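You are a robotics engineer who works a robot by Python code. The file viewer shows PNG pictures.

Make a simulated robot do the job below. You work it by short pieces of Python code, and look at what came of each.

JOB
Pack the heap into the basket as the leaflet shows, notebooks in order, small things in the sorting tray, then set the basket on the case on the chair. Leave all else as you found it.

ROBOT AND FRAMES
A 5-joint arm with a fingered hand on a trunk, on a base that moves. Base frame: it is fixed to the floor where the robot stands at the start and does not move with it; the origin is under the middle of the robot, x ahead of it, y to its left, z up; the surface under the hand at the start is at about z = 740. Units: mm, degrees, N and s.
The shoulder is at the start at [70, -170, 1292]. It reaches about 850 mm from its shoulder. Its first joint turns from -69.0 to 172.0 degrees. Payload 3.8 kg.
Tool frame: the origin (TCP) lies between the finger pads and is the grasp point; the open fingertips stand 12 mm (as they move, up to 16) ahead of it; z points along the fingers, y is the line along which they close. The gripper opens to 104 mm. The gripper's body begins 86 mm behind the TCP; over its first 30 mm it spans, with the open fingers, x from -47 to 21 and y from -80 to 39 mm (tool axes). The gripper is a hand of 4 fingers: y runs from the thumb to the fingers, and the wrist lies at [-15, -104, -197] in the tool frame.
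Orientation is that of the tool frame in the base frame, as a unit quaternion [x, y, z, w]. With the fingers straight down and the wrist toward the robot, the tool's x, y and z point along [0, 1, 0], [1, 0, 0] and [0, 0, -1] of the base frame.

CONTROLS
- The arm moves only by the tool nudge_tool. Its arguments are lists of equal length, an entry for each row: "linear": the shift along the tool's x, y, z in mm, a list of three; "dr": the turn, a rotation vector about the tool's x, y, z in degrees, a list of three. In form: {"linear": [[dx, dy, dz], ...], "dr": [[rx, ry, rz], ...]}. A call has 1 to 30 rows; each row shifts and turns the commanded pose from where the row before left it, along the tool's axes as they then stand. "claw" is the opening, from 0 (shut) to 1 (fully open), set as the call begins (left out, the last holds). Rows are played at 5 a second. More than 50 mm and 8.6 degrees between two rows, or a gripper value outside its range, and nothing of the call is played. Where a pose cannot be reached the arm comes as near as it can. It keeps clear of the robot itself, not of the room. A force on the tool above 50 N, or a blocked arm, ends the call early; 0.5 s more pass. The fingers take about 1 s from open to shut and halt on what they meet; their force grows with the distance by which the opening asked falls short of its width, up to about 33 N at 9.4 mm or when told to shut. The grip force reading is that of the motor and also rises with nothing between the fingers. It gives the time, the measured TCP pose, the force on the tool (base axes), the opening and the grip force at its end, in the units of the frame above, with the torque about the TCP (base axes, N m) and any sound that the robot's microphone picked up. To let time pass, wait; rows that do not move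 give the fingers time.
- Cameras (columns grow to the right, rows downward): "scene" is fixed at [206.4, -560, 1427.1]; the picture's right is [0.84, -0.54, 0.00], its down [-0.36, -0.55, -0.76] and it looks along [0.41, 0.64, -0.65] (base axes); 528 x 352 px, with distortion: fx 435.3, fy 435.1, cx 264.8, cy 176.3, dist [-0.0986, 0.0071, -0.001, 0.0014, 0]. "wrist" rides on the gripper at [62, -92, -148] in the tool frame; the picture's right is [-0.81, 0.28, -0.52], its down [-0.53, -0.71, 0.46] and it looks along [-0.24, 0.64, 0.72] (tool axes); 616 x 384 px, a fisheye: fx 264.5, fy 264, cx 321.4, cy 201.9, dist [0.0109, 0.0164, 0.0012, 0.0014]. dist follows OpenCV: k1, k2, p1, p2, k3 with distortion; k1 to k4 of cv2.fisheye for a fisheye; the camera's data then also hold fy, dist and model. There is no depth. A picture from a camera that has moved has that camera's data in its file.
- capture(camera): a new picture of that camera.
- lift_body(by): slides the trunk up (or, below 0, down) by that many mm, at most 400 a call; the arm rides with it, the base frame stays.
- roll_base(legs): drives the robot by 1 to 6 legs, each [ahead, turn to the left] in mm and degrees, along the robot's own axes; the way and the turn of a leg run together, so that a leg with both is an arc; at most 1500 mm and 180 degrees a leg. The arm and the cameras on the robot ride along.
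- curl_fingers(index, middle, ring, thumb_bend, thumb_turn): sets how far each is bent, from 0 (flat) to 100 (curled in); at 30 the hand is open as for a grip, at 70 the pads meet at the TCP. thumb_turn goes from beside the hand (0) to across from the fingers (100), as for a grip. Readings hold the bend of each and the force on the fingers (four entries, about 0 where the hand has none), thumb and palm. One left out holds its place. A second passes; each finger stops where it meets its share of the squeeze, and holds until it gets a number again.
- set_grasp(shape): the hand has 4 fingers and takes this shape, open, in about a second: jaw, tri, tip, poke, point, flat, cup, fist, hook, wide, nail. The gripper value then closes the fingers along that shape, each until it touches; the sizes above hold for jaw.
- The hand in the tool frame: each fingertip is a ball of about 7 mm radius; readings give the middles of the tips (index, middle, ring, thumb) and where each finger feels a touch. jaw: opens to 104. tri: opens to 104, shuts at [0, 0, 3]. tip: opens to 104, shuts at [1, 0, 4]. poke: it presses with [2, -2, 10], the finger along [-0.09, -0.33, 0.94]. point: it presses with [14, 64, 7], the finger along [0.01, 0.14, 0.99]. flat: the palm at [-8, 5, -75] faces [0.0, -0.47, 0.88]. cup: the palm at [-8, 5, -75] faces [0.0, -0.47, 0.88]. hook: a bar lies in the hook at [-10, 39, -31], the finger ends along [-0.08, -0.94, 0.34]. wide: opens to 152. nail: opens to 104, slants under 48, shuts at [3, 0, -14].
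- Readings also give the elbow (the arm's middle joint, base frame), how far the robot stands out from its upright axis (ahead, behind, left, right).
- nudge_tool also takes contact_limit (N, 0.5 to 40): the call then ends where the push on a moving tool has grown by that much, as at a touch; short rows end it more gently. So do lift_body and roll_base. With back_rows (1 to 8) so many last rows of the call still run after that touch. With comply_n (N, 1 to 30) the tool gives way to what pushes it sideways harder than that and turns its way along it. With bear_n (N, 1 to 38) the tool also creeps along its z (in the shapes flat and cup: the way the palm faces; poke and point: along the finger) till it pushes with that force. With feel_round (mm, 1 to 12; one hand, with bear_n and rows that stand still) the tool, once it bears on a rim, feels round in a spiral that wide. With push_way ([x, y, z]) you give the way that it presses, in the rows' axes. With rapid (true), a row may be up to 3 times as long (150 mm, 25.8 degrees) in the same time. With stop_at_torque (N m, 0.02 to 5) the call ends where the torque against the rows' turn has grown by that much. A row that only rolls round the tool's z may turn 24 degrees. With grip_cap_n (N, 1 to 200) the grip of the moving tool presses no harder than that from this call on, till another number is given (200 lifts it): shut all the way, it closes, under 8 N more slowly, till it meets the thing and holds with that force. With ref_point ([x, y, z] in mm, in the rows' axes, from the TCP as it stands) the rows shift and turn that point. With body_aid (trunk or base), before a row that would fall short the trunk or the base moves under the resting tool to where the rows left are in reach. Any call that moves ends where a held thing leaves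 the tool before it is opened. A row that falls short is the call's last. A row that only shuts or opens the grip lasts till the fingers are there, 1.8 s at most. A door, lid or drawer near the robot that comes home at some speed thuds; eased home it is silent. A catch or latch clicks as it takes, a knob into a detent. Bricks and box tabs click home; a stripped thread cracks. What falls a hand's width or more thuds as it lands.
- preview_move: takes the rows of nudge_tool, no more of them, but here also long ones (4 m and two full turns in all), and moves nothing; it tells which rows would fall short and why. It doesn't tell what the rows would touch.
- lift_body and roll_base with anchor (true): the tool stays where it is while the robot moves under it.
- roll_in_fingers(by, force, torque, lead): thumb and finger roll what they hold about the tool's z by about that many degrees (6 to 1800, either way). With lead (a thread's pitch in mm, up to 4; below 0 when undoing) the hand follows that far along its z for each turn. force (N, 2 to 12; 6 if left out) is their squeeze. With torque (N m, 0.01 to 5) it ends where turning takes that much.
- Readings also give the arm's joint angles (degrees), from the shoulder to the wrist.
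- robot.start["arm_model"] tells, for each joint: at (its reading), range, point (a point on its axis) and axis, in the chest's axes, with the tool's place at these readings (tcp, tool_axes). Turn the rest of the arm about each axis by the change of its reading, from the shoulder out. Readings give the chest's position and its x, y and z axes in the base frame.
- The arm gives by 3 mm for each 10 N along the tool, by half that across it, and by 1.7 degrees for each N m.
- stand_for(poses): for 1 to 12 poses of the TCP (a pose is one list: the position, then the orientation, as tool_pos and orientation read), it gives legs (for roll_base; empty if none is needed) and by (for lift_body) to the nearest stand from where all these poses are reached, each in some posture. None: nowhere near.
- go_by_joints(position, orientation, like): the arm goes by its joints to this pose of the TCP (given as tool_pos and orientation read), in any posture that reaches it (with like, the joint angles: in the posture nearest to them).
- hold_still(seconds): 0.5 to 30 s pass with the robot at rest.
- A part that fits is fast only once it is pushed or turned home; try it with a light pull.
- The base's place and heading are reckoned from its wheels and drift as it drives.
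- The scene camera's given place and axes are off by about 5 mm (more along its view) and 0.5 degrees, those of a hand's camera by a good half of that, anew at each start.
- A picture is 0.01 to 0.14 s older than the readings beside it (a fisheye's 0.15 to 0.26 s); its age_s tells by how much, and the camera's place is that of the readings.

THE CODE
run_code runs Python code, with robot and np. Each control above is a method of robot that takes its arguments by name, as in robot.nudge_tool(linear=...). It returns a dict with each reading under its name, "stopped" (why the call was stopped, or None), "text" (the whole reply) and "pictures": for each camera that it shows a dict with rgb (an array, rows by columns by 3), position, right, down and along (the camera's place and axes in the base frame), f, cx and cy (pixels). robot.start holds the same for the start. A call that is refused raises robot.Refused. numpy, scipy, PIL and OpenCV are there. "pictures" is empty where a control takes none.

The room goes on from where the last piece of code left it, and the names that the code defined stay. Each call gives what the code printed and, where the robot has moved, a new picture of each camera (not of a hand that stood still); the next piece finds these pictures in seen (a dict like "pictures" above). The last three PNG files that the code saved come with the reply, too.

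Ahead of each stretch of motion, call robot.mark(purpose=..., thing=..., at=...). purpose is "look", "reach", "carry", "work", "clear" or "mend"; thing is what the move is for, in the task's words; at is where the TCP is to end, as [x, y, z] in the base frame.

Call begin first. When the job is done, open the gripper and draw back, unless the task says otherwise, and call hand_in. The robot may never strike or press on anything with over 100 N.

Request:
begin()

```text
The code runs in /workdir/runs/start0.
clock: 0.0
tool_pos: [439.7, -438.8, 903.2]
orientation: [0.707, 0.708, 0.001, -0.001]
force: [-0.7, -0.3, 0.2]
moment: [-0.02, 0.01, 0.02]
gripper_width: 103.6
gripper_force: 0.1
shape: jaw
bend: [30.0, 30.0, 30.0, 30.0, 97.0]
finger forces: [0.0, 0.0, 0.0, 0.0, 0.0, 0.0]
fingertips: [[6.5, 58.6, 3.4], [-10.9, 59.5, 4.4], [-27.5, 58.7, -0.3], [-0.2, -58.2, 1.8]]
joint angles: [-53.0, 108.9, 0.0, 104.0, 0.0, -13.9, 108.9]
elbow: [174.7, -491.8, 1334.2]
trunk travel left (down, up): [-744.0, 196.0]
robot x, y, heading: [-0.2, 3.5, -0.0]
stands out: [516.0, 272.0, 309.0, 560.0]
chest position: [0.3, 0.2, 1291.3]
chest axes: [[1.0, 0.0, 0.0], [0.0, 1.0, 0.0003], [0.0, -0.0003, 1.0]]
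at 0 s; pictures: scene, wrist
```

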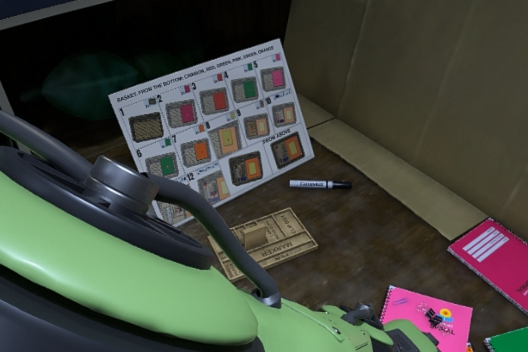

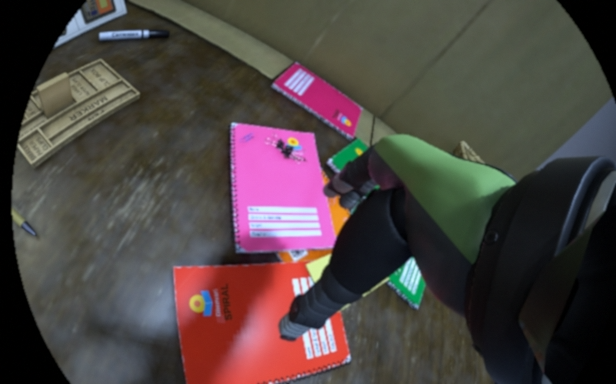

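```python
from PIL import Image
import cv2, json
print(robot.start.keys())
for k,v in robot.start.items():
    if k not in ('pictures','text'): print(k, v)
for n,p in robot.start['pictures'].items():
    print(n,{k:v for k,v in p.items() if k!='rgb'})
im=Image.fromarray(robot.start['pictures']['scene']['rgb'])
im.crop((100,30,330,230)).resize((1380,1200),Image.LANCZOS).save('a.png')
im.resize((1584,1056),Image.LANCZOS).save('b.png')
Image.fromarray(robot.start['pictures']['wrist']['rgb']).resize((1540,960),Image.LANCZOS).save('c.png')
```

```text
dict_keys(['stopped', 'text', 'clock', 'tool_pos', 'orientation', 'force', 'moment', 'gripper_width', 'gripper_force', 'shape', 'bend', 'finger forces', 'fingertips', 'joint angles', 'elbow', 'trunk travel left (down, up)', 'robot x, y, heading', 'stands out', 'chest position', 'chest axes', 'pictures', 'arm_model'])
stopped None
clock 0.0
tool_pos [439.7, -438.8, 903.2]
orientation [0.707, 0.708, 0.001, -0.001]
force [-0.7, -0.3, 0.2]
moment [-0.02, 0.01, 0.02]
gripper_width 103.6
gripper_force 0.1
shape jaw
bend [30.0, 30.0, 30.0, 30.0, 97.0]
finger forces [0.0, 0.0, 0.0, 0.0, 0.0, 0.0]
fingertips [[6.5, 58.6, 3.4], [-10.9, 59.5, 4.4], [-27.5, 58.7, -0.3], [-0.2, -58.2, 1.8]]
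joint angles [-53.0, 108.9, 0.0, 104.0, 0.0, -13.9, 108.9]
elbow [174.7, -491.8, 1334.2]
trunk travel left (down, up) [-744.0, 196.0]
robot x, y, heading [-0.2, 3.5, -0.0]
stands out [516.0, 272.0, 309.0, 560.0]
chest position [0.3, 0.2, 1291.3]
chest axes [[1.0, 0.0, 0.0], [0.0, 1.0, 0.0003], [0.0, -0.0003, 1.0]]
arm_model {'at': [-53.0, 108.86, 0.0, 103.96, 0.0, -13.95, 108.86], 'range': [[-66.0, 170.0], [-23.0, 147.0], [0.0, 0.0], [2.0, 144.0], [0.0, 0.0], [-115.0, 115.0], [-172.0, 172.0]], 'point': [[70.0, -100.1, 0.1], [70.0, -169.2, 0.1], [96.3, -265.6, 20.0], [175.5, -490.5, 42.6], [234.5, -497.0, -32.1], [335.1, -453.1, -190.5], [368.2, -453.1, -234.4]], 'axis': [[0.0, -1.0, 0.0003], [-0.6019, 0.0002, 0.7986], [0.0, 0.0, 0.0], [0.7557, 0.3235, 0.5695], [0.0, 0.0, 0.0], [0.7557, 0.3235, 0.5695], [0.6018, -0.0001, -0.7986]], 'slides': [False, False, False, False, False, False, False], 'tcp': [439.6, -438.1, -387.8], 'tool_axes': [[-0.0001, 1.0, -0.0002], [1.0, 0.0001, 0.0], [0.0, -0.0002, -1.0]]}
scene {'position': array([ 206.4, -560. , 1427.1]), 'right': array([ 0.8386, -0.5447,  0.    ]), 'down': array([-0.3557, -0.5477, -0.7573]), 'along': array([ 0.4125,  0.6351, -0.6531]), 'f': 435.3, 'cx': 264.8, 'cy': 176.3, 'fy': 435.1, 'dist': array([-0.0986,  0.0071, -0.001 ,  0.0014,  0.    ]), 'model': 'radial', 'age_s': 0.047}
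wrist {'position': array([ 347.3, -376.1, 1052.8]), 'right': array([ 0.276 , -0.8107,  0.5163]), 'down': array([-0.7138, -0.5327, -0.4549]), 'along': array([ 0.6437, -0.243 , -0.7256]), 'f': 264.5, 'cx': 321.4, 'cy': 201.9, 'fy': 264.0, 'dist': array([0.0109, 0.0164, 0.0012, 0.0014]), 'model': 'fisheye', 'age_s': 0.217}
at 0 s; pictures: a.png, b.png, c.png
```

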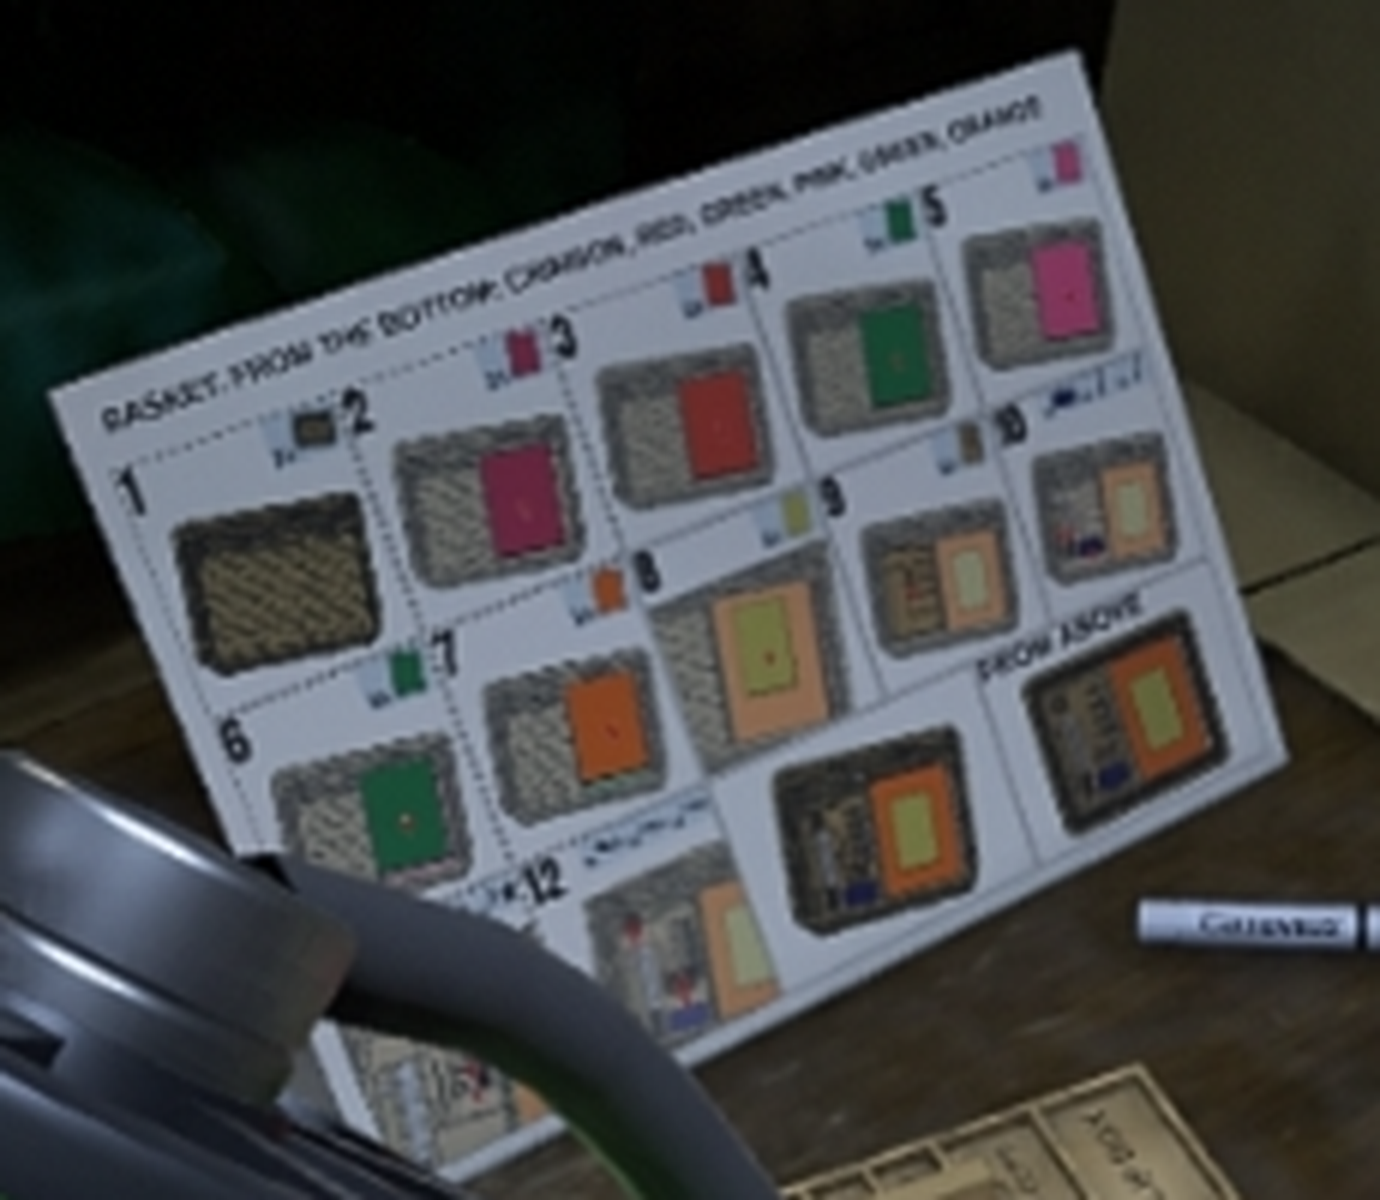

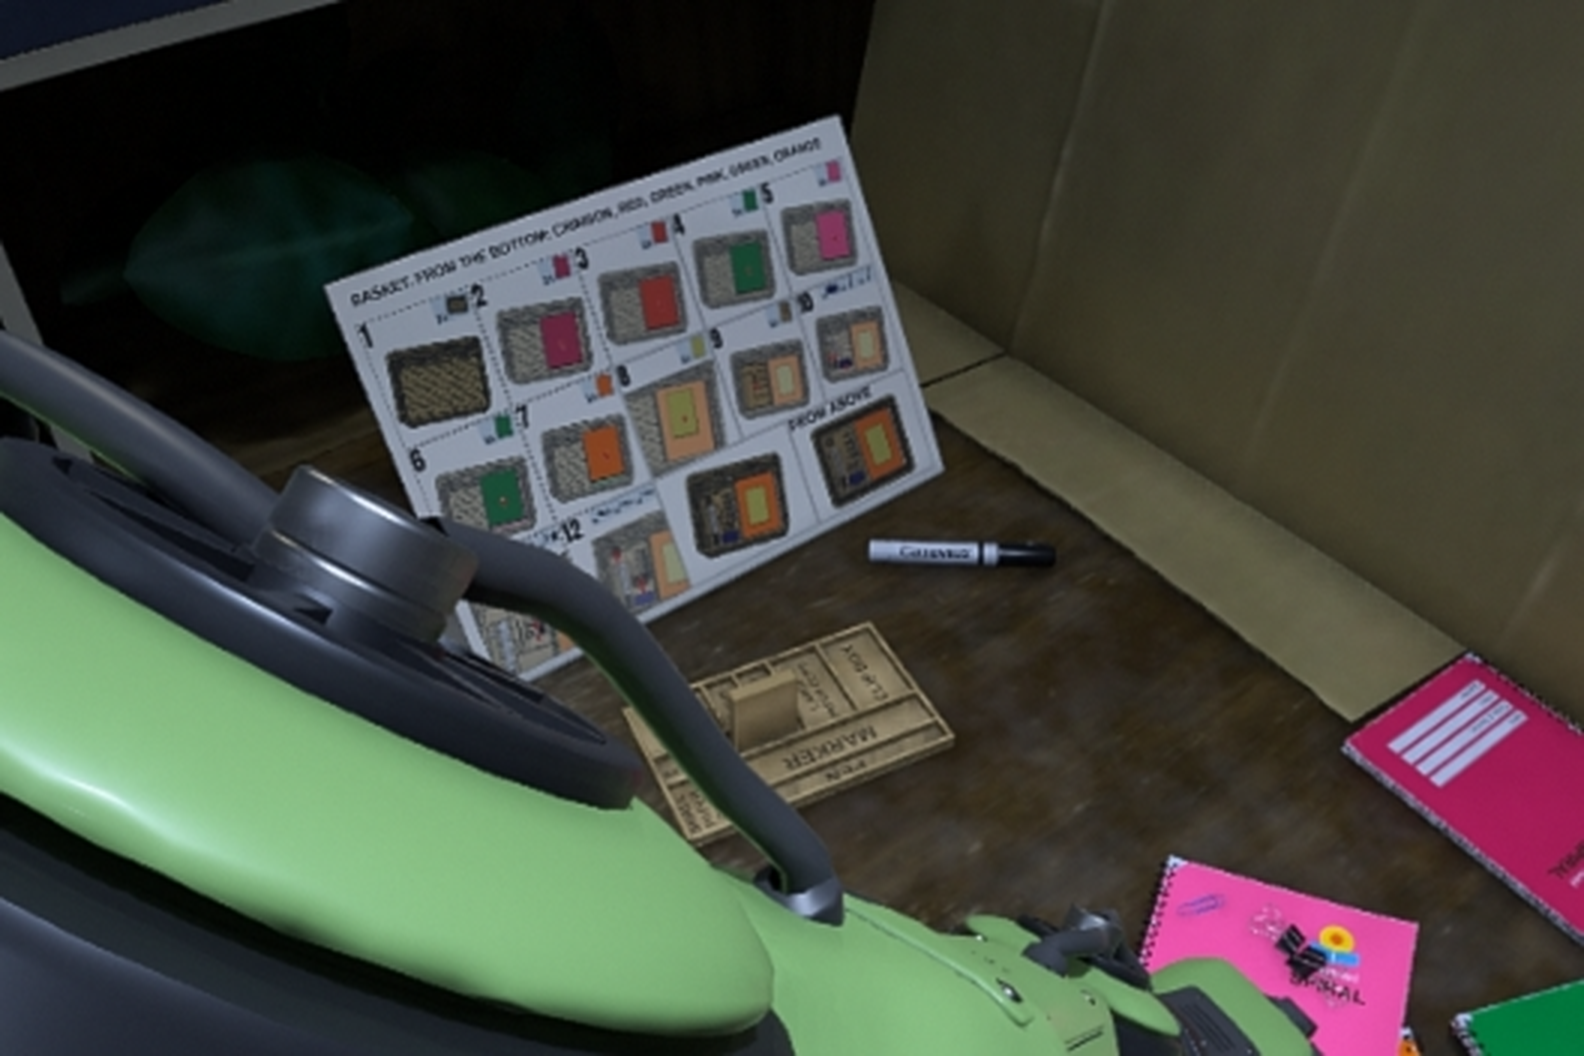

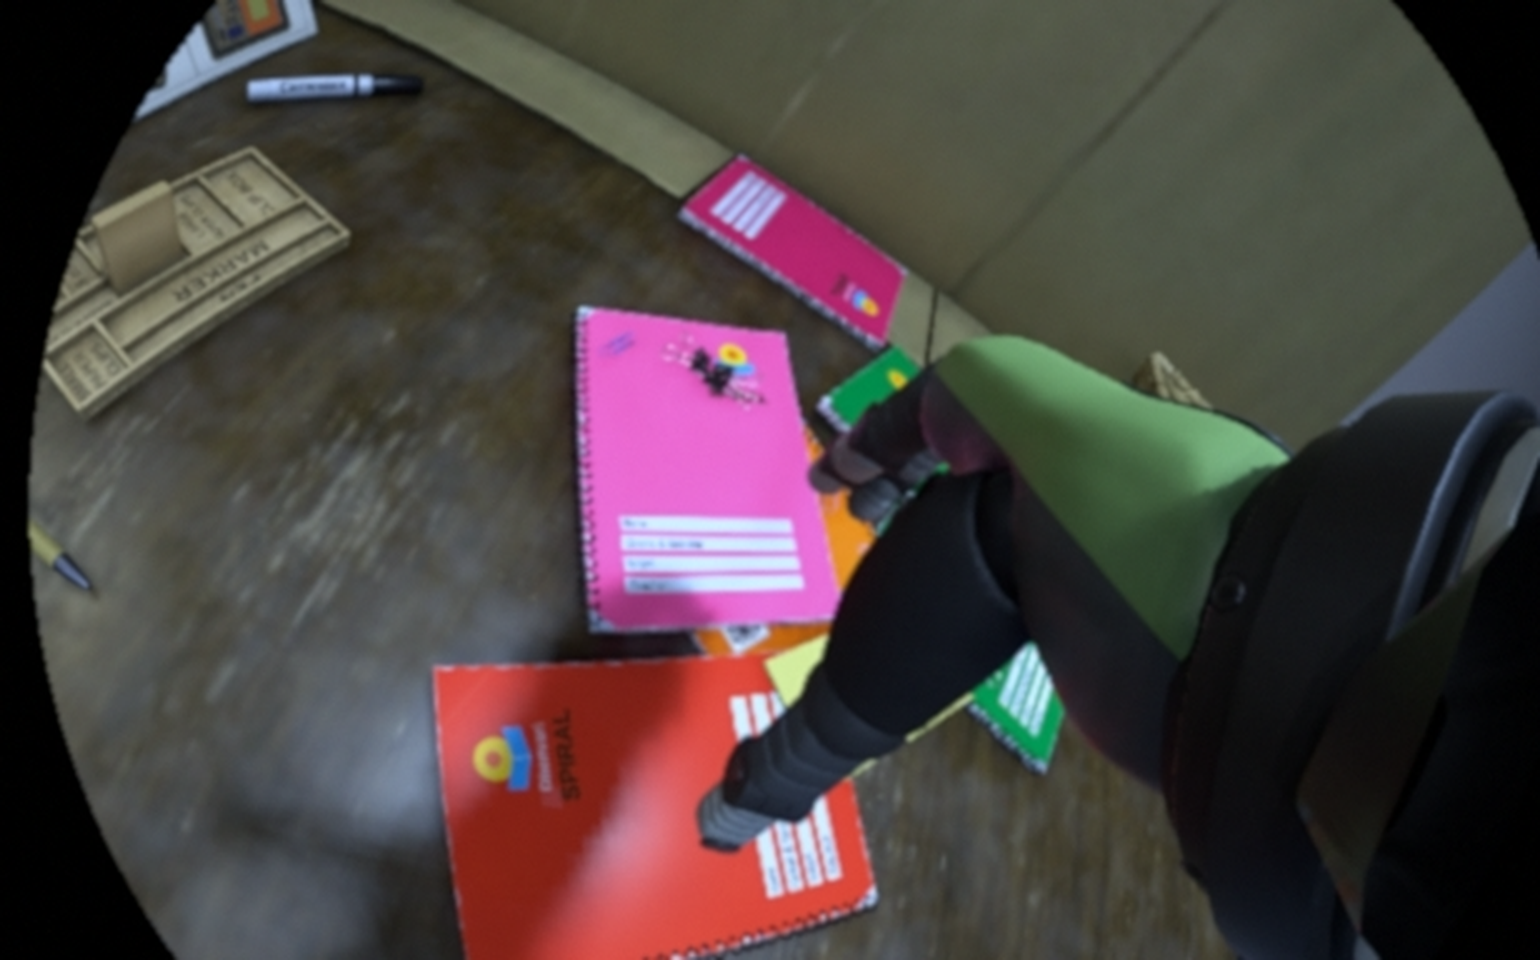

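```python
from scipy.spatial.transform import Rotation as Rot
from scipy.optimize import least_squares
from PIL import ImageDraw
def proj(p,P):
    P=np.asarray(P,float); d=P-p['position']
    X=d@p['right'];Y=d@p['down'];Z=d@p['along']
    k=p['dist']
    if p['model']=='fisheye':
        r=np.hypot(X,Y)+1e-9; th=np.arctan2(r,Z)
        td=th*(1+k[0]*th**2+k[1]*th**4+k[2]*th**6+k[3]*th**8)
        u=p['f']*td*X/r+p['cx']; v=p['fy']*td*Y/r+p['cy']
        bad=th>1.45
    else:
        x=X/np.maximum(Z,1e-6);y=Y/np.maximum(Z,1e-6);r2=x*x+y*y
        s=1+k[0]*r2+k[1]*r2*r2+k[4]*r2**3
        u=p['f']*(x*s+2*k[2]*x*y+k[3]*(r2+2*x*x))+p['cx']
        v=p['fy']*(y*s+k[2]*(r2+2*y*y)+2*k[3]*x*y)+p['cy']
        bad=(Z<=0)|(r2>1.2)
    u=np.where(bad,-1e3,u);v=np.where(bad,-1e3,v)
    return np.stack([u,v],-1)
def ray(p,u,v):
    K=np.array([[p['f'],0,p['cx']],[0,p['fy'],p['cy']],[0,0,1]])
    if p['model']=='fisheye':
        x=(u-p['cx'])/p['f'];y=(v-p['cy'])/p['fy'];td=np.hypot(x,y)+1e-12;k=p['dist'];th=td
        for _ in range(30): th=td/(1+k[0]*th**2+k[1]*th**4+k[2]*th**6+k[3]*th**8)*0.5+th*0.5
        c=np.array([np.sin(th)*x/td,np.sin(th)*y/td,np.cos(th)])
    else:
        x,y=cv2.undistortPointsIter(np.array([[[u,v]]],float),K,np.array(p['dist'],float),None,None,(3,50,1e-9))[0,0]
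        c=np.array([x,y,1.]);c/=np.linalg.norm(c)
    return c[0]*p['right']+c[1]*p['down']+c[2]*p['along']
def onz(p,u,v,z=740):
    d=ray(p,u,v); return p['position']+d*(z-p['position'][2])/d[2]
def tri(obs):
    A=np.zeros((3,3));b=np.zeros(3)
    for p,u,v in obs:
        d=ray(p,u,v);M=np.eye(3)-np.outer(d,d);A+=M;b+=M@p['position']
    X=np.linalg.solve(A,b)
    return X,[np.round(proj(p,X)-[u,v],1) for p,u,v in obs]
def ortho(p,xr,yr,z=740,s=1.5,grid=50,gain=1.0,gamma=1.0):
    # up = +x, left = +y
    H=int((xr[1]-xr[0])*s);W=int((yr[1]-yr[0])*s)
    xs=xr[1]-(np.arange(H)+.5)/s; ys=yr[1]-(np.arange(W)+.5)/s
    P=np.stack(np.broadcast_arrays(xs[:,None],ys[None,:],np.full((1,1),float(z))),-1)
    uv=proj(p,P).astype(np.float32)
    o=cv2.remap(p['rgb'],uv[...,0],uv[...,1],cv2.INTER_CUBIC)
    o=(255*np.clip(o/255.*gain,0,1)**gamma).astype(np.uint8)
    im=Image.fromarray(o);d=ImageDraw.Draw(im,'RGBA')
    if grid:
        for x in range(int(np.ceil(xr[0]/grid))*grid,int(xr[1])+1,grid):
            r=(xr[1]-x)*s;d.line([(0,r),(W,r)],fill=(0,255,255,60));d.text((2,r-11),str(x),fill=(255,255,0,255))
        for y in range(int(np.ceil(yr[0]/grid))*grid,int(yr[1])+1,grid):
            c=(yr[1]-y)*s;d.line([(c,0),(c,H)],fill=(0,255,255,60));d.text((c+2,2),str(y),fill=(255,255,0,255))
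    return im
S0=robot.start['pictures']['scene'];W0=robot.start['pictures']['wrist']
ortho(S0,(200,1100),(-800,500),s=1.1,gamma=0.7).save('a.png')
ortho(W0,(100,1100),(-1000,300),s=1.1,gamma=0.7).save('b.png')
print(tri([(S0,289.5,183.5),(W0,99.5,36.5)]))
print(tri([(S0,351.5,185),(W0,169,34)]))
print(tri([(S0,390.5,286),(W0,232,123)]))
print(tri([(S0,472,307.5),(W0,314,133)]))
print(tri([(S0,447.5,249),(W0,272,85)]))
print(tri([(S0,490,218),(W0,297,62)]))
print(tri([(S0,290,207.5),(W0,100,59)]))
```

```text
(array([675.98774351,  61.30612626, 734.48108643]), [array([-1.5, -0. ]), array([ 1.8, -0.2])])
(array([809.03338195, -14.78586356, 723.1457494 ]), [array([-0.9, -0.4]), array([1. , 0.4])])
(array([ 674.76628381, -282.70951103,  727.51504103]), [array([-0.1, -0.1]), array([0.1, 0.1])])
(array([ 742.70970657, -412.55624997,  757.52057014]), [array([-0. ,  0.6]), array([-0.1, -0.5])])
(array([ 843.52401181, -282.87429817,  725.82423522]), [array([-0.2, -0.2]), array([0.1, 0.1])])
(array([ 989.14751528, -282.45301579,  734.54780451]), [array([-0.1,  0. ]), array([ 0.1, -0. ])])
(array([627.0366155 ,  -7.18098867, 737.16414335]), [array([-2.2,  0. ]), array([ 2.6, -0.5])])
at 0 s; pictures: a.png, b.png
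```

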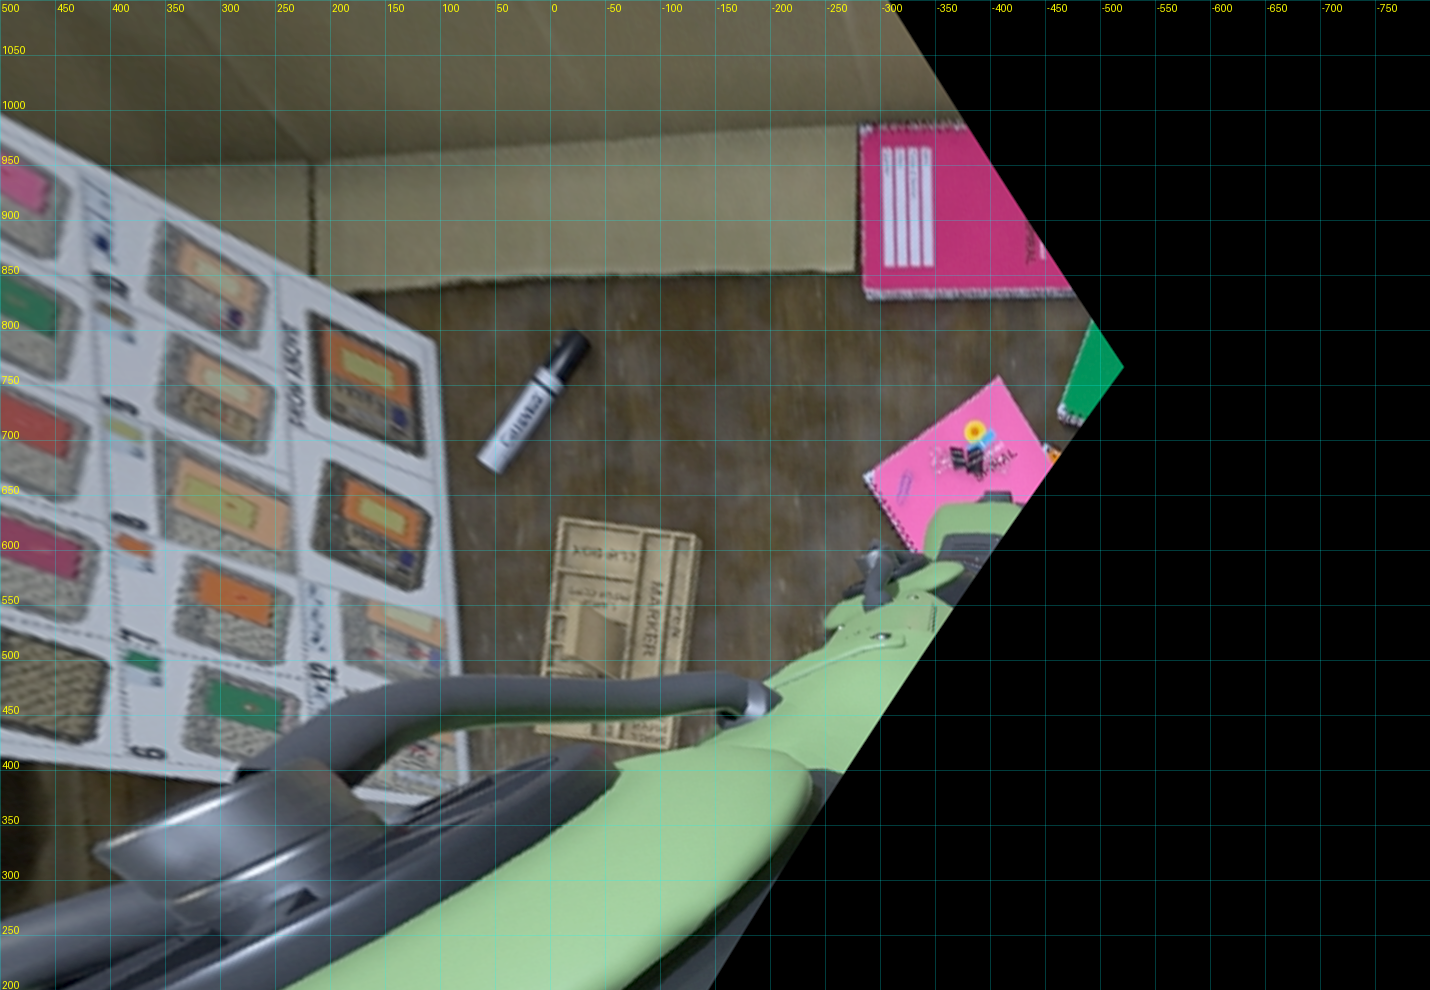

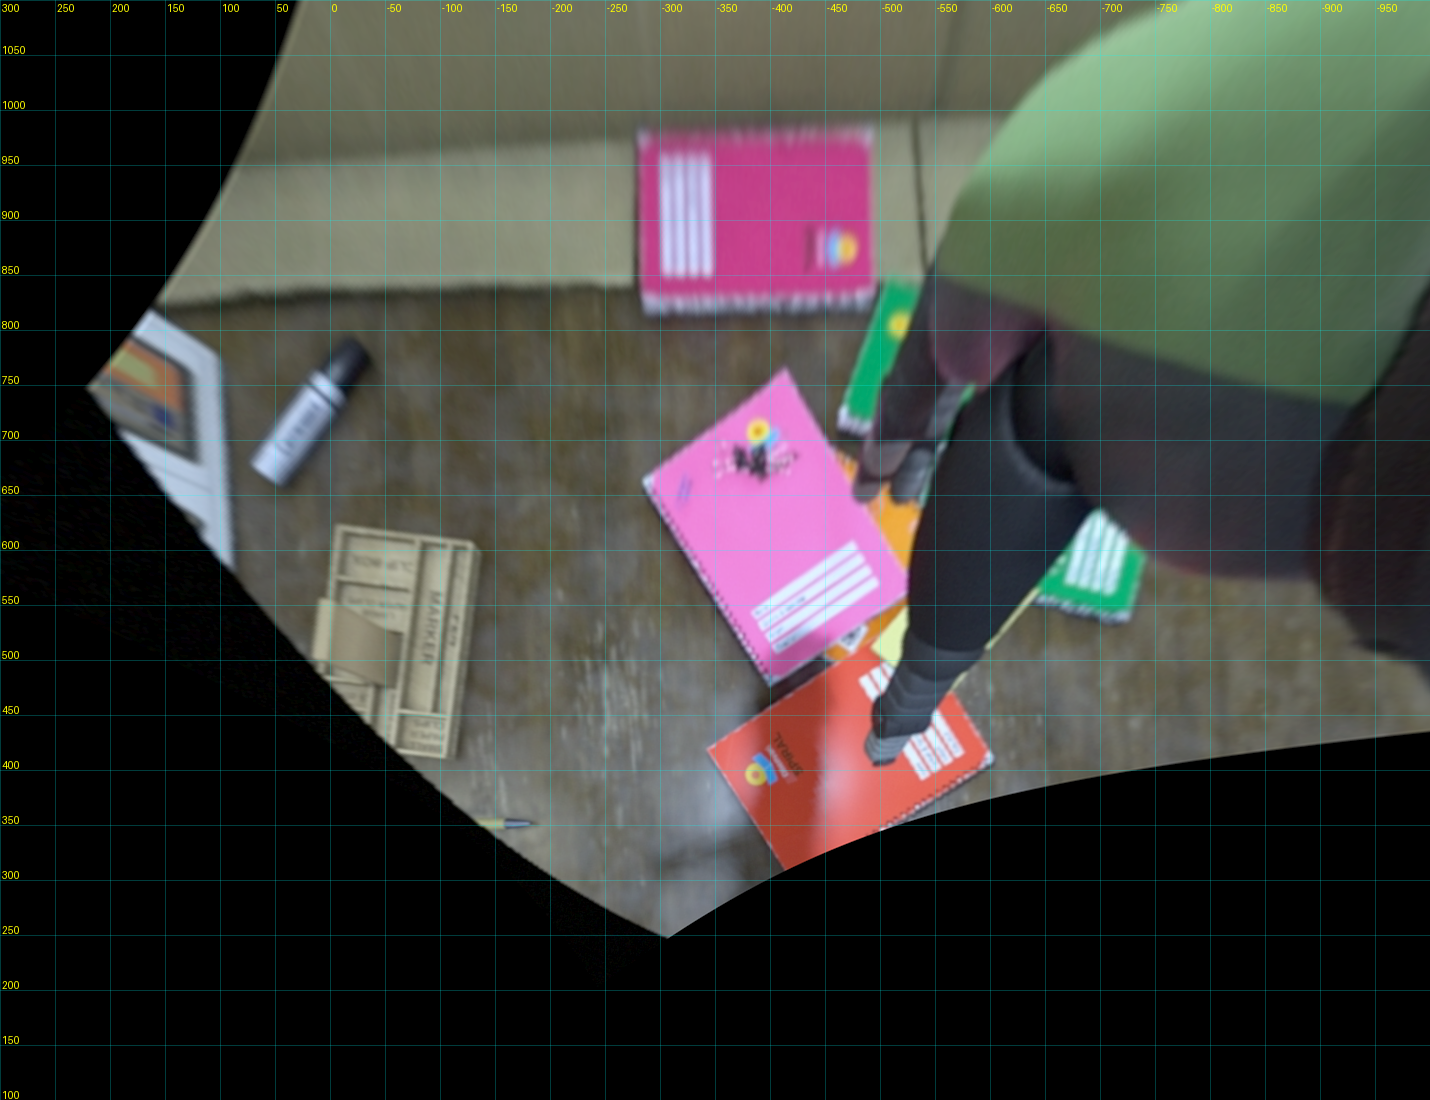

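```python
AM=robot.start['arm_model']
JI=[0,1,3,5,6]
Q0=np.array(AM['at'])[JI]; RNG=np.array(AM['range'])[JI]
PT=np.array(AM['point'])[JI]; AX=np.array(AM['axis'])[JI]; AX/=np.linalg.norm(AX,axis=1)[:,None]
T0p=np.array(AM['tcp']); T0R=np.array(AM['tool_axes']).T
u_,_,v_=np.linalg.svd(T0R);T0R=u_@v_
def rodr(a,t):
    K=np.array([[0,-a[2],a[1]],[a[2],0,-a[0]],[-a[1],a[0],0]]);return np.eye(3)+np.sin(t)*K+(1-np.cos(t))*K@K
def fk(q,full=False):
    R=np.eye(3);t=np.zeros(3);pts=[];axs=[]
    for i in range(5):
        pts.append(R@PT[i]+t);axs.append(R@AX[i])
        Ri=rodr(AX[i],np.radians(q[i]-Q0[i]));ti=PT[i]-Ri@PT[i]
        t=R@ti+t;R=R@Ri
    if full: return R@T0p+t,R@T0R,np.array(pts),np.array(axs)
    return R@T0p+t,R@T0R
def Rz(a): return rodr(np.array([0,0,1.]),np.radians(a))
def Ry(a): return rodr(np.array([0,1.,0]),np.radians(a))
def Rx(a): return rodr(np.array([1.,0,0]),np.radians(a))
RD=np.array([[0,1,0],[1,0,0],[0,0,-1.]]).T
def Rdown(yaw=0,pitch=0,roll=0):
    # yaw about base z; pitch>0 : fingers point more forward ; roll about the forward axis
    return Rz(yaw)@Ry(-pitch)@Rx(roll)@RD
def fkw(q,base,h):
    p,R=fk(q);B=Rz(base[2]);return B@p+np.array([base[0],base[1],h]),B@R
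def rv(R): return Rot.from_matrix(R).as_rotvec()
HMIN,HMAX=1291.3-744,1291.3+196
def ik6(p,R,base,q0=None,h0=1291.3,hfix=None,w=200):
    B=Rz(base[2]);pl=B.T@(np.array(p,float)-[base[0],base[1],0]);Rl=B.T@R
    q0=Q0 if q0 is None else np.clip(q0,RNG[:,0]+.01,RNG[:,1]-.01)
    def f(x):
        pp,RR=fk(x[:5]);h=x[5] if hfix is None else hfix
        return np.r_[pp+[0,0,h]-pl,w*rv(RR@Rl.T)]
    r=least_squares(f,np.r_[q0,np.clip(h0,HMIN+1,HMAX-1)],bounds=(np.r_[RNG[:,0],HMIN],np.r_[RNG[:,1],HMAX]),x_scale=[1,1,1,1,1,5])
    return r.x[:5],(r.x[5] if hfix is None else hfix),np.linalg.norm(r.fun[:3]),np.degrees(np.linalg.norm(r.fun[3:])/w)
for q in [[0,0,0,0,0],[0,0,90,0,0],[0,90,90,0,0]]:
    p,R,pts,axs=fk(np.array(q,float),True);print(q,p.round(),R.round(2).T.tolist(),pts.round().tolist(),axs.round(2).tolist())
np.set_printoptions(precision=1,suppress=True,linewidth=200)
for yaw in [-90,-60,-30,0,30,60,90]:
  for p in [(450,-440,750),(550,-170,750),(450,100,750),(650,-300,750)]:
    q,h,ep,er=ik6(p,Rdown(yaw),(0,0,0))
    print(yaw,p,q,round(h),round(ep,1),round(er,1))
```

```text
[0, 0, 0, 0, 0] [  35. -154. -843.] [[0.0, 1.0, -0.0], [0.8, -0.0, -0.6], [-0.6, -0.0, -0.8]] [[70.0, -100.0, 0.0], [70.0, -169.0, 0.0], [100.0, -169.0, -339.0], [70.0, -169.0, -623.0], [70.0, -169.0, -678.0]] [[0.0, -1.0, 0.0], [-1.0, -0.0, -0.0], [0.0, -1.0, 0.0], [0.0, -1.0, 0.0], [0.0, -0.0, -1.0]]
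[0, 0, 90, 0, 0] [ 604. -154. -404.] [[-0.0, 1.0, -0.0], [0.6, 0.0, 0.8], [0.8, -0.0, -0.6]] [[70.0, -100.0, 0.0], [70.0, -169.0, 0.0], [100.0, -169.0, -339.0], [383.0, -169.0, -369.0], [438.0, -169.0, -369.0]] [[0.0, -1.0, 0.0], [-1.0, -0.0, -0.0], [0.0, -1.0, 0.0], [0.0, -1.0, 0.0], [1.0, 0.0, 0.0]]
[0, 90, 90, 0, 0] [ 604. -574.  -15.] [[0.0, -0.0, -1.0], [0.6, 0.8, -0.0], [0.8, -0.6, 0.0]] [[70.0, -100.0, 0.0], [70.0, -169.0, 0.0], [100.0, -509.0, 0.0], [383.0, -538.0, 0.0], [438.0, -538.0, 0.0]] [[0.0, -1.0, 0.0], [-1.0, -0.0, -0.0], [-0.0, 0.0, 1.0], [-0.0, 0.0, 1.0], [1.0, -0.0, 0.0]]
-90 (450, -440, 750) [  13.8   36.1  104.8 -115.    81.9] 1108 2.9 1.9
-90 (550, -170, 750) [-42.5 118.8 139.7 -56.3 172. ] 1007 143.7 57.9
-90 (450, 100, 750) [-42.4 115.  144.  -29.9 172. ] 1016 278.3 73.5
-90 (650, -300, 750) [-46.9 131.1 113.1 -39.2 172. ] 1001 110.2 59.6
-60 (450, -440, 750) [-66.  119.8 111.  -46.6 169.8] 1156 15.8 17.7
-60 (550, -170, 750) [-45.9 143.8 129.9 -42.8 172. ] 1010 94.8 42.4
-60 (450, 100, 750) [-28.4 141.  144.  -22.8 172. ] 942 253.5 58.1
-60 (650, -300, 750) [-55.6 146.7  99.1 -22.9 172. ] 1029 60.4 39.4
-30 (450, -440, 750) [-66.  124.1 106.5 -36.  149.9] 1162 1.7 2.5
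-30 (550, -170, 750) [-40.  147.  127.  -29.9 172. ] 977 69.4 24.0
-30 (450, 100, 750) [-12.3 147.  144.  -10.9 172. ] 862 237.1 40.5
-30 (650, -300, 750) [-50.9 147.   96.4 -11.4 172. ] 994 45.2 18.0
0 (450, -440, 750) [-53.  110.9 102.7 -12.7 111. ] 1131 0.0 0.0
0 (550, -170, 750) [-27.5 147.  124.7 -13.  152.3] 905 57.2 13.8
0 (450, 100, 750) [  2.3 147.  144.   -0.1 170.3] 793 229.8 28.5
0 (650, -300, 750) [-39.1 147.   93.7   5.7 149.2] 903 36.6 8.0
30 (450, -440, 750) [-50.1 110.4  92.2  16.6  86.7] 1108 0.0 0.0
30 (550, -170, 750) [-18.  147.  119.2   7.6 132.1] 843 63.6 6.9
30 (450, 100, 750) [  4.7 138.9 144.    4.8 144.6] 791 234.4 21.1
30 (650, -300, 750) [-31.3 147.   88.7  24.4 127.1] 834 50.9 7.8
60 (450, -440, 750) [-50.8 117.5  80.5  45.5  68.6] 1062 0.0 0.0
60 (550, -170, 750) [-17.  147.  114.8  23.  107.8] 836 83.5 11.5
60 (450, 100, 750) [  0.  124.  144.   10.1 110.9] 819 233.4 23.3
60 (650, -300, 750) [-31.1 147.   85.4  37.9 100.9] 832 74.5 16.4
90 (450, -440, 750) [-55.1 127.2  68.5  70.6  49.2] 1016 0.0 0.0
90 (550, -170, 750) [-22.2 147.  110.4  36.6  77.1] 865 104.5 16.6
90 (450, 100, 750) [ -4.8 118.7 144.   16.6  81.7] 846 237.3 28.3
90 (650, -300, 750) [-35.9 147.   81.2  51.4  69.4] 863 96.4 21.2
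at 0 s; pictures: none, as the robot has not moved
```

```python
import time
# analytic-ish IK: for a given trunk height, wrist centre -> (q1,q2,q4); misfit angle of roll axis out of arm plane
pZ,RZ,ptsZ,axsZ=fk(np.zeros(5),True)
SH=np.array([70.,-169.2,0.1]); WRt=RZ.T@(np.array([70,-169.2,ptsZ[3][2]])-pZ); AXt=RZ.T@axsZ[4]
print(WRt,AXt.round(3).tolist(),ptsZ.tolist())
E0=ptsZ[2]-SH;E0[1]=0;F0=ptsZ[3]-ptsZ[2];F0[1]=0
def ikh(pl,Rl,h):
    W=pl+Rl@WRt-np.array([0,0,h])-SH; a=Rl@AXt
    d2=W@W;L1=np.linalg.norm(E0);L2=np.linalg.norm(F0)
    c=(d2-L1*L1-L2*L2)/(2*L1*L2)
    if abs(c)>1: return []
    off=np.arctan2(E0[0],-E0[2])-np.arctan2(F0[0],-F0[2])
    q4=np.arccos(c)+off
    w0=E0+rodr(np.array([0,-1.,0]),q4)@F0
    s=W[1]/w0[2]  # y after roll about -x
    out=[]
    if abs(s)>1: return []
    for q2 in (np.arcsin(s),np.pi-np.arcsin(s)):
        R2=rodr(np.array([-1.,0,0]),q2);w1=R2@w0
        q1=np.arctan2(W[0],-W[2])-np.arctan2(w1[0],-w1[2]);q1=(q1+np.pi)%(2*np.pi)-np.pi
        R=rodr(np.array([0,-1.,0]),q1)@R2@rodr(np.array([0,-1.,0]),q4)
        al=R.T@a;mis=np.degrees(np.arcsin(al[1]));q6=np.arctan2(al[0],-al[2])
        R6=R@rodr(np.array([0,-1.,0]),q6);M=R6.T@Rl@RZ.T;q7=-np.arctan2(M[1,0]-M[0,1],M[0,0]+M[1,1])
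        out.append((np.degrees([q1,q2,q4,q6,q7]),mis))
    return out
def inr(q,m=0): return np.all(q>=RNG[:,0]+m)&np.all(q<=RNG[:,1]-m)
def ikall(p,R,base=(0,0,0),m=0,step=10):
    B=Rz(base[2]);pl=B.T@(np.array(p,float)-[base[0],base[1],0]);Rl=B.T@R
    hs=np.arange(HMIN+5,HMAX-5,step);res=[];prev=None
    for h in hs:
        o=ikh(pl,Rl,h)
        if o and prev:
            for b in (0,1):
                m0,m1=prev[b][1],o[b][1]
                if m0*m1<=0 and m0!=m1:
                    hh=h-step*m1/(m1-m0);oo=ikh(pl,Rl,hh)
                    if oo and inr(oo[b][0],m): res.append((oo[b][0],hh))
        prev=o
    return res
print(ikh(np.array([439.6,-438.1,903.]),Rdown(0),1291.3))
for y in [100,0,-100,-170,-250,-350,-450,-550,-650]:
  for x in [350,450,550,650,750]:
    s=''
    for yaw in range(-120,121,15):
        r=ikall((x,y,750),Rdown(yaw),step=20)
        s+=' %9s'%('/'.join('%d'%h for q,h in r) or '.')
    print(x,y,s)
```

```text
.         .         .         .         .         .         .         .         .         .
450 100          .         .         .         .         .         .         .         .         .         .         .         .         .         .         .         .         .
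550 100          .         .         .         .         .         .         .         .         .         .         .         .         .         .         .         .         .
650 100          .         .         .         .         .         .         .         .         .       649         .         .         .         .         .         .         .
750 100          .         .         .         .         .         .         .         .         .         .         .         .         .         .         .         .         .
350 0          .         .         .         .         .         .         .         .         .         .         .         .         .         .         .         .         .
450 0          .         .         .         .         .         .         .         .         .         .      1229         .         .         .         .         .         .
550 0          .         .         .         .         .         .         .         .         .         .      1153         .         .         .         .         .         .
650 0          .         .         .         .         .         .         .         .         .       683         .         .         .         .         .         .         .
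750 0          .         .         .         .         .         .         .         .         .       838         .         .         .         .         .         .         .
350 -100          .         .         .         .         .         .         .         .         .         .         .         .         .         .         .         .         .
450 -100          .         .         .         .         .         .         .         .         .      1050         .         .         .         .         .         .         .
550 -100          .         .         .         .         .         .         .         .         .         .         .         .         .         .         .         .         .
650 -100          .         .         .         .         .         .         .         .         .         .         .         .         .         .         .         .         .
750 -100          .         .         .         .         .         .         .         .         .         .         .         .         .         .         .         .         .
350 -170          .         .         .         .         .         .         .         .         .         .         .         .      1000   806/975         .         .         .
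450 -170          .         .         .         .         .         .         .         .         .         .         .         .         .         .         .         .         .
550 -170          .         .         .         .         .         .         .         .         .         .         .         .         .         .         .         .         .
650 -170          .         .         .         .         .         .         .         .         .         .         .         .         .         .         .         .         .
750 -170          .         .         .         .         .         .         .         .         .         .         .         .         .         .         .         .         .
350 -250          .         .         .         .         .         .         .      1260         .      1088      1105      1112      1111  639/1104  680/1095  713/1088      1090
450 -250          .         .         .         .         .         .         .      1298      1068      1037      1024      1008   722/978   840/899         .         .         .
550 -250          .         .         .         .         .         .         .      1273         .         .         .         .         .         .         .         .         .
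650 -250          .         .         .         .         .         .         .      1165         .         .         .         .         .         .         .         .         .
750 -250          .         .         .         .         .         .         .         .         .         .         .         .         .         .         .         .         .
350 -350          .         .         .         .      1136      1199      1294         .         .         .      1177         .      1164      1155  579/1150         .         .
450 -350          .         .         .         .         .      1170      1325      1134      1107      1100      1092      1079  608/1059  666/1035  714/1013  736/1005      1029
550 -350          .         .         .         .         .         .      1290         .      1055      1006       955   786/836         .         .         .         .         .
650 -350          .         .         .         .         .         .  846/1167       647         .         .         .         .         .         .         .         .         .
750 -350          .         .         .         .         .         .         .       788         .         .         .         .         .         .         .         .         .
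350 -450          .      1214      1228      1251      1285      1348         .         .         .         .         .         .      1167      1154         .         .         .
450 -450          .         .         .      1169      1249      1353         .      1144      1132      1123      1107  562/1086  612/1059  662/1031  698/1011      1013         .
550 -450          .         .         .         .      1119      1293         .      1105      1055      1013   640/959         .         .         .         .         .         .
650 -450          .         .         .         .         .  923/1113       735       655       929         .         .         .         .         .         .         .         .
750 -450          .         .         .         .         .         .         .         .         .         .         .         .         .         .         .         .         .
350 -550       1315      1318      1330      1354      1405         .         .         .         .         .         .         .      1119      1099         .         .         .
450 -550          .      1161      1228      1289      1365         .         .      1139      1122      1100      1069      1026   749/968         .         .         .         .
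550 -550          .         .         .  941/1107  795/1264       710       651  623/1068      1017   693/951         .         .         .         .         .         .         .
650 -550          .         .         .         .         .       852       762       945         .         .         .         .         .         .         .         .         .
750 -550          .         .         .         .         .         .         .         .         .         .         .         .         .         .         .         .         .
350 -650       1306      1334         .         .         .         .         .         .         .         .      1075      1015         .         .         .         .         .
450 -650          .  915/1180      1255         .       706       669  647/1121      1090      1053       994         .         .         .         .         .         .         .
550 -650          .         .         .  937/1127       815       752         .       967         .         .         .         .         .         .         .         .         .
650 -650          .         .         .         .         .         .         .         .         .         .         .         .         .         .         .         .         .
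750 -650          .         .         .         .         .         .         .         .         .         .         .         .         .         .         .         .         .
at 0 s; pictures: none, as the robot has not moved
```

```python
print(WRt,AXt.round(3).tolist())
print(ikh(np.array([439.6,-438.1,903.]),Rdown(0),1291.3))
print(onz(W0,463,142,800),onz(W0,463,142,850))
ST=dict(robot.start); LOG=[]; PICS={'S0':S0,'W0':W0}
def upd(r):
    global ST
    ST=dict(ST);ST.update({k:v for k,v in r.items() if k!='pictures'});LOG.append({k:v for k,v in r.items() if k!='pictures'});return r
def cur(): return np.array(ST['tool_pos'],float),Rot.from_quat(ST['orientation']).as_matrix()
def curq(): return np.array(ST['joint angles'])[JI]
def curb(): return np.array(ST['robot x, y, heading'],float)
def curh(): return ST['chest position'][2]
def torows(poses,start=None,ms=45,mr=8.0):
    p,R=cur() if start is None else start
    L=[];D=[]
    for p2,R2 in poses:
        p2=np.array(p2,float);w=rv(R.T@R2)
        n=max(1,int(np.ceil(max(np.linalg.norm(p2-p)/ms,np.degrees(np.linalg.norm(w))/mr)-1e-9)))
        dp=(p2-p)/n;dR=Rot.from_rotvec(w/n).as_matrix()
        for i in range(n):
            L.append((R.T@dp).round(3).tolist());D.append(np.degrees(w/n).round(4).tolist());R=R@dR
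        p=p2;R=R2
    return L,D
def jpath(q1,q0=None,h=None,base=None,ms=42,mr=7.5):
    q0=curq() if q0 is None else q0;h=curh() if h is None else h;base=curb() if base is None else base
    for n in range(1,200):
        ps=[fkw(q0+(np.array(q1)-q0)*i/n,base,h) for i in range(n+1)]
        if all(np.linalg.norm(a[0]-b[0])<=ms and np.degrees(np.linalg.norm(rv(a[1].T@b[1])))<=mr for a,b in zip(ps,ps[1:])): return ps[1:]
def ypr(R):
    M=R@RD.T;e=Rot.from_matrix(M).as_euler('ZYX',degrees=True);return np.array([e[0],-e[1],e[2]])
def show(r=None):
    p,R=cur()
    print('t',ST['clock'],'p',p,'ypr',ypr(R),'q',curq(),'h',curh(),'base',curb(),'F',ST['force'],'M',ST['moment'],'w',ST['gripper_width'],'gf',ST['gripper_force'],'ff',ST['finger forces'],'stop',ST['stopped'])
    if r is not None:
        ex=[l for l in r['text'].split('\n') if l.split(':')[0] not in ('clock','tool_pos','orientation','force','moment','gripper_width','gripper_force','shape','bend','finger forces','fingertips','joint angles','elbow','trunk travel left (down, up)','robot x, y, heading','stands out','chest position','chest axes')]
        if ex: print('   ',ex)
CAMp=np.array([62,-92,-148.])
p_,R_=cur(); CAMp=R_.T@(W0['position']-p_); CAMR=R_.T@np.array([W0['right'],W0['down'],W0['along']]).T
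def simcam(p,R):
    c=dict(W0);M=R@CAMR;c.update(position=p+R@CAMp,right=M[:,0],down=M[:,1],along=M[:,2]);return c
print(CAMp,CAMR.round(2).tolist())
L,D=torows([((440,-440,1000),Rdown(0))]);print(robot.preview_move(linear=L,dr=D))
L,D=torows([((440,-440,800),Rdown(-30))]);print(robot.preview_move(linear=L,dr=D))
```

```text
[ -14.8 -104.5 -197.3] [-0.0, 0.602, 0.799]
[(array([-18.4,  71. , 103.9, -26.6,  67.3]), np.float64(32.45804976446956)), (array([-53.2, 109. , 103.9, -14. , 109. ]), np.float64(-0.15374491710754487))]
[1184.1 -877.9  800. ] [1018.6 -778.7  850. ]
[  63.3  -92.3 -149.4] [[-0.81, -0.53, -0.25], [0.27, -0.71, 0.64], [-0.52, 0.45, 0.72]]
{'stopped': None, 'text': "would fall short: row 1, 2, 3 (row 1: the arm can't take that pose from this posture; short by 32.0 mm and 0.0 degrees; no clear posture reaches the last pose from here; with body_aid the robot looks for a place from which the rows are in reach)\nfingertips at the last pose, as now bent (base frame): [[498.0, -433.0, 998.0], [499.0, -450.0, 997.0], [499.0, -467.0, 1001.0], [381.0, -439.0, 999.0]]", 'would fall short': "row 1, 2, 3 (row 1: the arm can't take that pose from this posture; short by 32.0 mm and 0.0 degrees; no clear posture reaches the last pose from here; with body_aid the robot looks for a place from which the rows are in reach)", 'fingertips at the last pose, as now bent (base frame)': [[498.0, -433.0, 998.0], [499.0, -450.0, 997.0], [499.0, -467.0, 1001.0], [381.0, -439.0, 999.0]], 'pictures': {}}
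{'stopped': None, 'text': "would fall short: row 1, 2, 3, 4 (row 1: the arm can't take that pose from this posture; short by 24.0 mm and 7.0 degrees; no clear posture reaches the last pose from here; it does with the tool turned by [-13.0, 8.0, 0.0] degrees about the base axes; with body_aid the robot looks for a place from which the rows are in reach)\nfingertips at the last pose, as now bent (base frame): [[493.0, -464.0, 798.0], [485.0, -479.0, 797.0], [477.0, -494.0, 801.0], [389.0, -410.0, 799.0]]", 'would fall short': "row 1, 2, 3, 4 (row 1: the arm can't take that pose from this posture; short by 24.0 mm and 7.0 degrees; no clear posture reaches the last pose from here; it does with the tool turned by [-13.0, 8.0, 0.0] degrees about the base axes; with body_aid the robot looks for a place from which the rows are in reach)", 'fingertips at the last pose, as now bent (base frame)': [[493.0, -464.0, 798.0], [485.0, -479.0, 797.0], [477.0, -494.0, 801.0], [389.0, -410.0, 799.0]], 'pictures': {}}
at 0 s; pictures: scene, wrist
```

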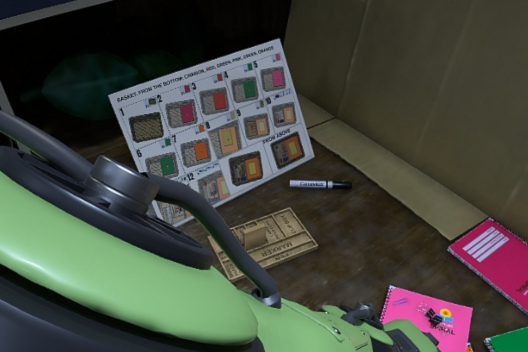

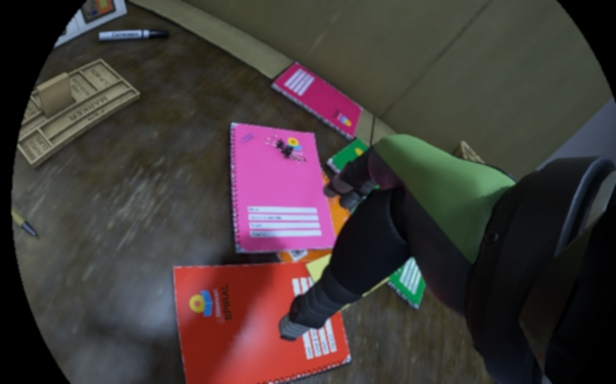

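```python
HM=np.zeros((384,616),np.uint8)
cv2.fillPoly(HM,[np.array([(275,330),(328,258),(345,208),(320,190),(372,143),(410,130),(510,175),(550,155),(616,158),(616,384),(490,384),(465,315),(430,295),(410,255),(390,280),(340,305),(320,327),(290,342)])],1)
yy,xx=np.mgrid[:384,:616];HM[np.hypot(xx-321,yy-202)>300]=1
def vis(c,P):
    uv=proj(c,P);ok=(uv[:,0]>0)&(uv[:,0]<615)&(uv[:,1]>0)&(uv[:,1]<383)
    o=np.zeros(len(P),bool);o[ok]=HM[uv[ok,1].astype(int),uv[ok,0].astype(int)]==0;return o
G=np.array([(x,y,740.) for x in range(250,1001,75) for y in range(-1400,-349,75)])
rng=np.random.default_rng(0);best=[]
for i in range(15000):
    q=Q0+rng.uniform(-1,1,5)*[30,35,40,50,60]
    if not inr(q,5): continue
    p,R=fkw(q,(0,0,0),1291.3)
    if p[2]<1000 or p[0]>650 or p[1]<-750: continue
    c=simcam(p,R);best.append((vis(c,G).mean()-0.001*np.abs(q-Q0).sum(),q,p,ypr(R),c['position'],c['along']*100,vis(c,G).mean()))
best.sort(key=lambda a:-a[0])
for b in best[:10]: print(round(b[-1],2),*b[1:-1])
```

```text
0.79 [-50.3 110.3 107.1 -62.3  59.8] [ 455.8 -599.1 1012.2] [  6.1  -5.8 -65.9] [ 347.6 -447.4 1024.8] [ 71.  -69.1 -13.6]
0.76 [-44.5 108.2 110.8 -61.9  58.9] [ 469.4 -576.3 1030.9] [  7.6  -1.5 -62.8] [ 356.8 -428.2 1045.3] [ 73.5 -66.5 -12.9]
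0.75 [-47.2 102.7  97.2 -55.9  69.8] [ 436.5 -663.2 1002. ] [ -5.7   5.4 -57.5] [ 358.3 -494.7 1020.3] [ 58.1 -80.5 -12.2]
0.74 [-56.1 117.  102.1 -61.9  73.8] [ 476.2 -609.4 1011.6] [  3.8  -0.2 -64.7] [ 373.3 -453.8 1018.5] [ 69.2 -71.6  -8.9]
0.75 [-60.9 124.  100.1 -62.3  60.7] [ 501.  -601.9 1021.2] [ 11.5 -14.3 -77.1] [ 374.6 -464.6 1016.5] [ 78.2 -61.8  -8.3]
0.73 [-58.  111.8  73.  -23.3  48.9] [ 470.7 -742.4 1008.7] [ 14.6 -22.5 -66.9] [ 347.3 -606.9 1044.3] [ 74.7 -59.4 -29.9]
0.76 [-34.6  97.7 120.  -63.6  57.8] [ 462.5 -522.2 1032.5] [  6.4   7.5 -51.8] [ 348.5 -377.5 1062.8] [ 74.8 -64.2 -16.9]
0.76 [-35.6  89.1 127.7 -46.1 165.6] [ 474.3 -353.4 1004.9] [-59.7  -7.5  50.9] [ 372.  -329.  1159.1] [ 63.1 -27.2 -72.7]
0.69 [-54.4 114.7  93.6 -47.9  81.3] [ 490.3 -638.  1003.5] [  1.5   4.6 -54.7] [ 391.4 -482.  1030.8] [ 67.7 -71.6 -16.6]
0.71 [-49.7 118.4  97.9 -37.9  51.3] [ 532.  -582.2 1027.8] [ 25.3 -15.8 -63.6] [ 384.8 -472.7 1062.3] [ 85.9 -43.3 -27.3]
at 0 s; pictures: none, as the robot has not moved
```

```python
def nud(poses,name=None,ms=45,mr=8.0,hold=0,start=None,**kw):
    L,D=torows(poses,start=start,ms=ms,mr=mr)
    L+= [[0,0,0]]*hold;D+=[[0,0,0]]*hold
    r=None
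    for i in range(0,len(L),30):
        r=upd(robot.nudge_tool(linear=L[i:i+30],dr=D[i:i+30],**kw))
        if r['stopped']: break
    show(r)
    if name: snap(name)
    return r
def snap(name,cam='wrist'):
    r=robot.capture(camera=cam);PICS[name]=r['pictures'][cam];PICS[name]['st']={k:v for k,v in ST.items() if k!='pictures'};return PICS[name]
def prev(poses,**kw):
    L,D=torows(poses,**kw);r=robot.preview_move(linear=L[:30],dr=D[:30]);print(len(L),r['text'].split('\n')[0]);return r
def big(p,fn='a.png',s=2.4,box=None,gamma=1.0):
    a=p['rgb'] if gamma==1 else (255*(p['rgb']/255.)**gamma).astype(np.uint8)
    im=Image.fromarray(a)
    if box is None: box=(0,0,im.width,im.height)
    im=im.crop(box);im=im.resize((int(im.width*s),int(im.height*s)),Image.BICUBIC)
    d=ImageDraw.Draw(im,'RGBA');st=50 if s<4 else (20 if s<9 else 10)
    for u in range(int(np.ceil(box[0]/st))*st,box[2],st):
        c=(u+.5-box[0])*s;d.line([(c,0),(c,8)],fill=(255,255,0,255));d.text((c+2,8),str(u),fill=(255,255,0,255))
    for v in range(int(np.ceil(box[1]/st))*st,box[3],st):
        c=(v+.5-box[1])*s;d.line([(0,c),(8,c)],fill=(255,255,0,255));d.text((10,c-5),str(v),fill=(255,255,0,255))
    im.save(fn);return im
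P=jpath([-48,108,104,-55,75]);print(P[-1][0],ypr(P[-1][1]))
r=prev(P)
if 'short' not in r['text']:
    robot.mark(purpose='look',thing='basket and chair',at=P[-1][0].round().tolist())
    nud(P,'W1');big(PICS['W1'],gamma=0.8)
```

```text
[ 466.4 -596.3 1000.4] [  0.6   5.9 -52.2]
8 every row is in reach
t 2.3 p [ 466.1 -597.4 1000.5] ypr [  0.7   5.7 -52.6] q [-48.9 109.  104.5 -56.1  76.1] h 1291.3 base [-0.2  3.5 -0. ] F [-0.9, -0.5, 0.1] M [-0.01, 0.02, -0.03] w 103.6 gf 0.1 ff [0.1, 0.0, 0.0, 0.1, 0.0, 0.0] stop None
    ["joints allow a turn about the tool's z of: [10.0, 0.0]"]
at 2 s; pictures: scene, wrist, a.png
```

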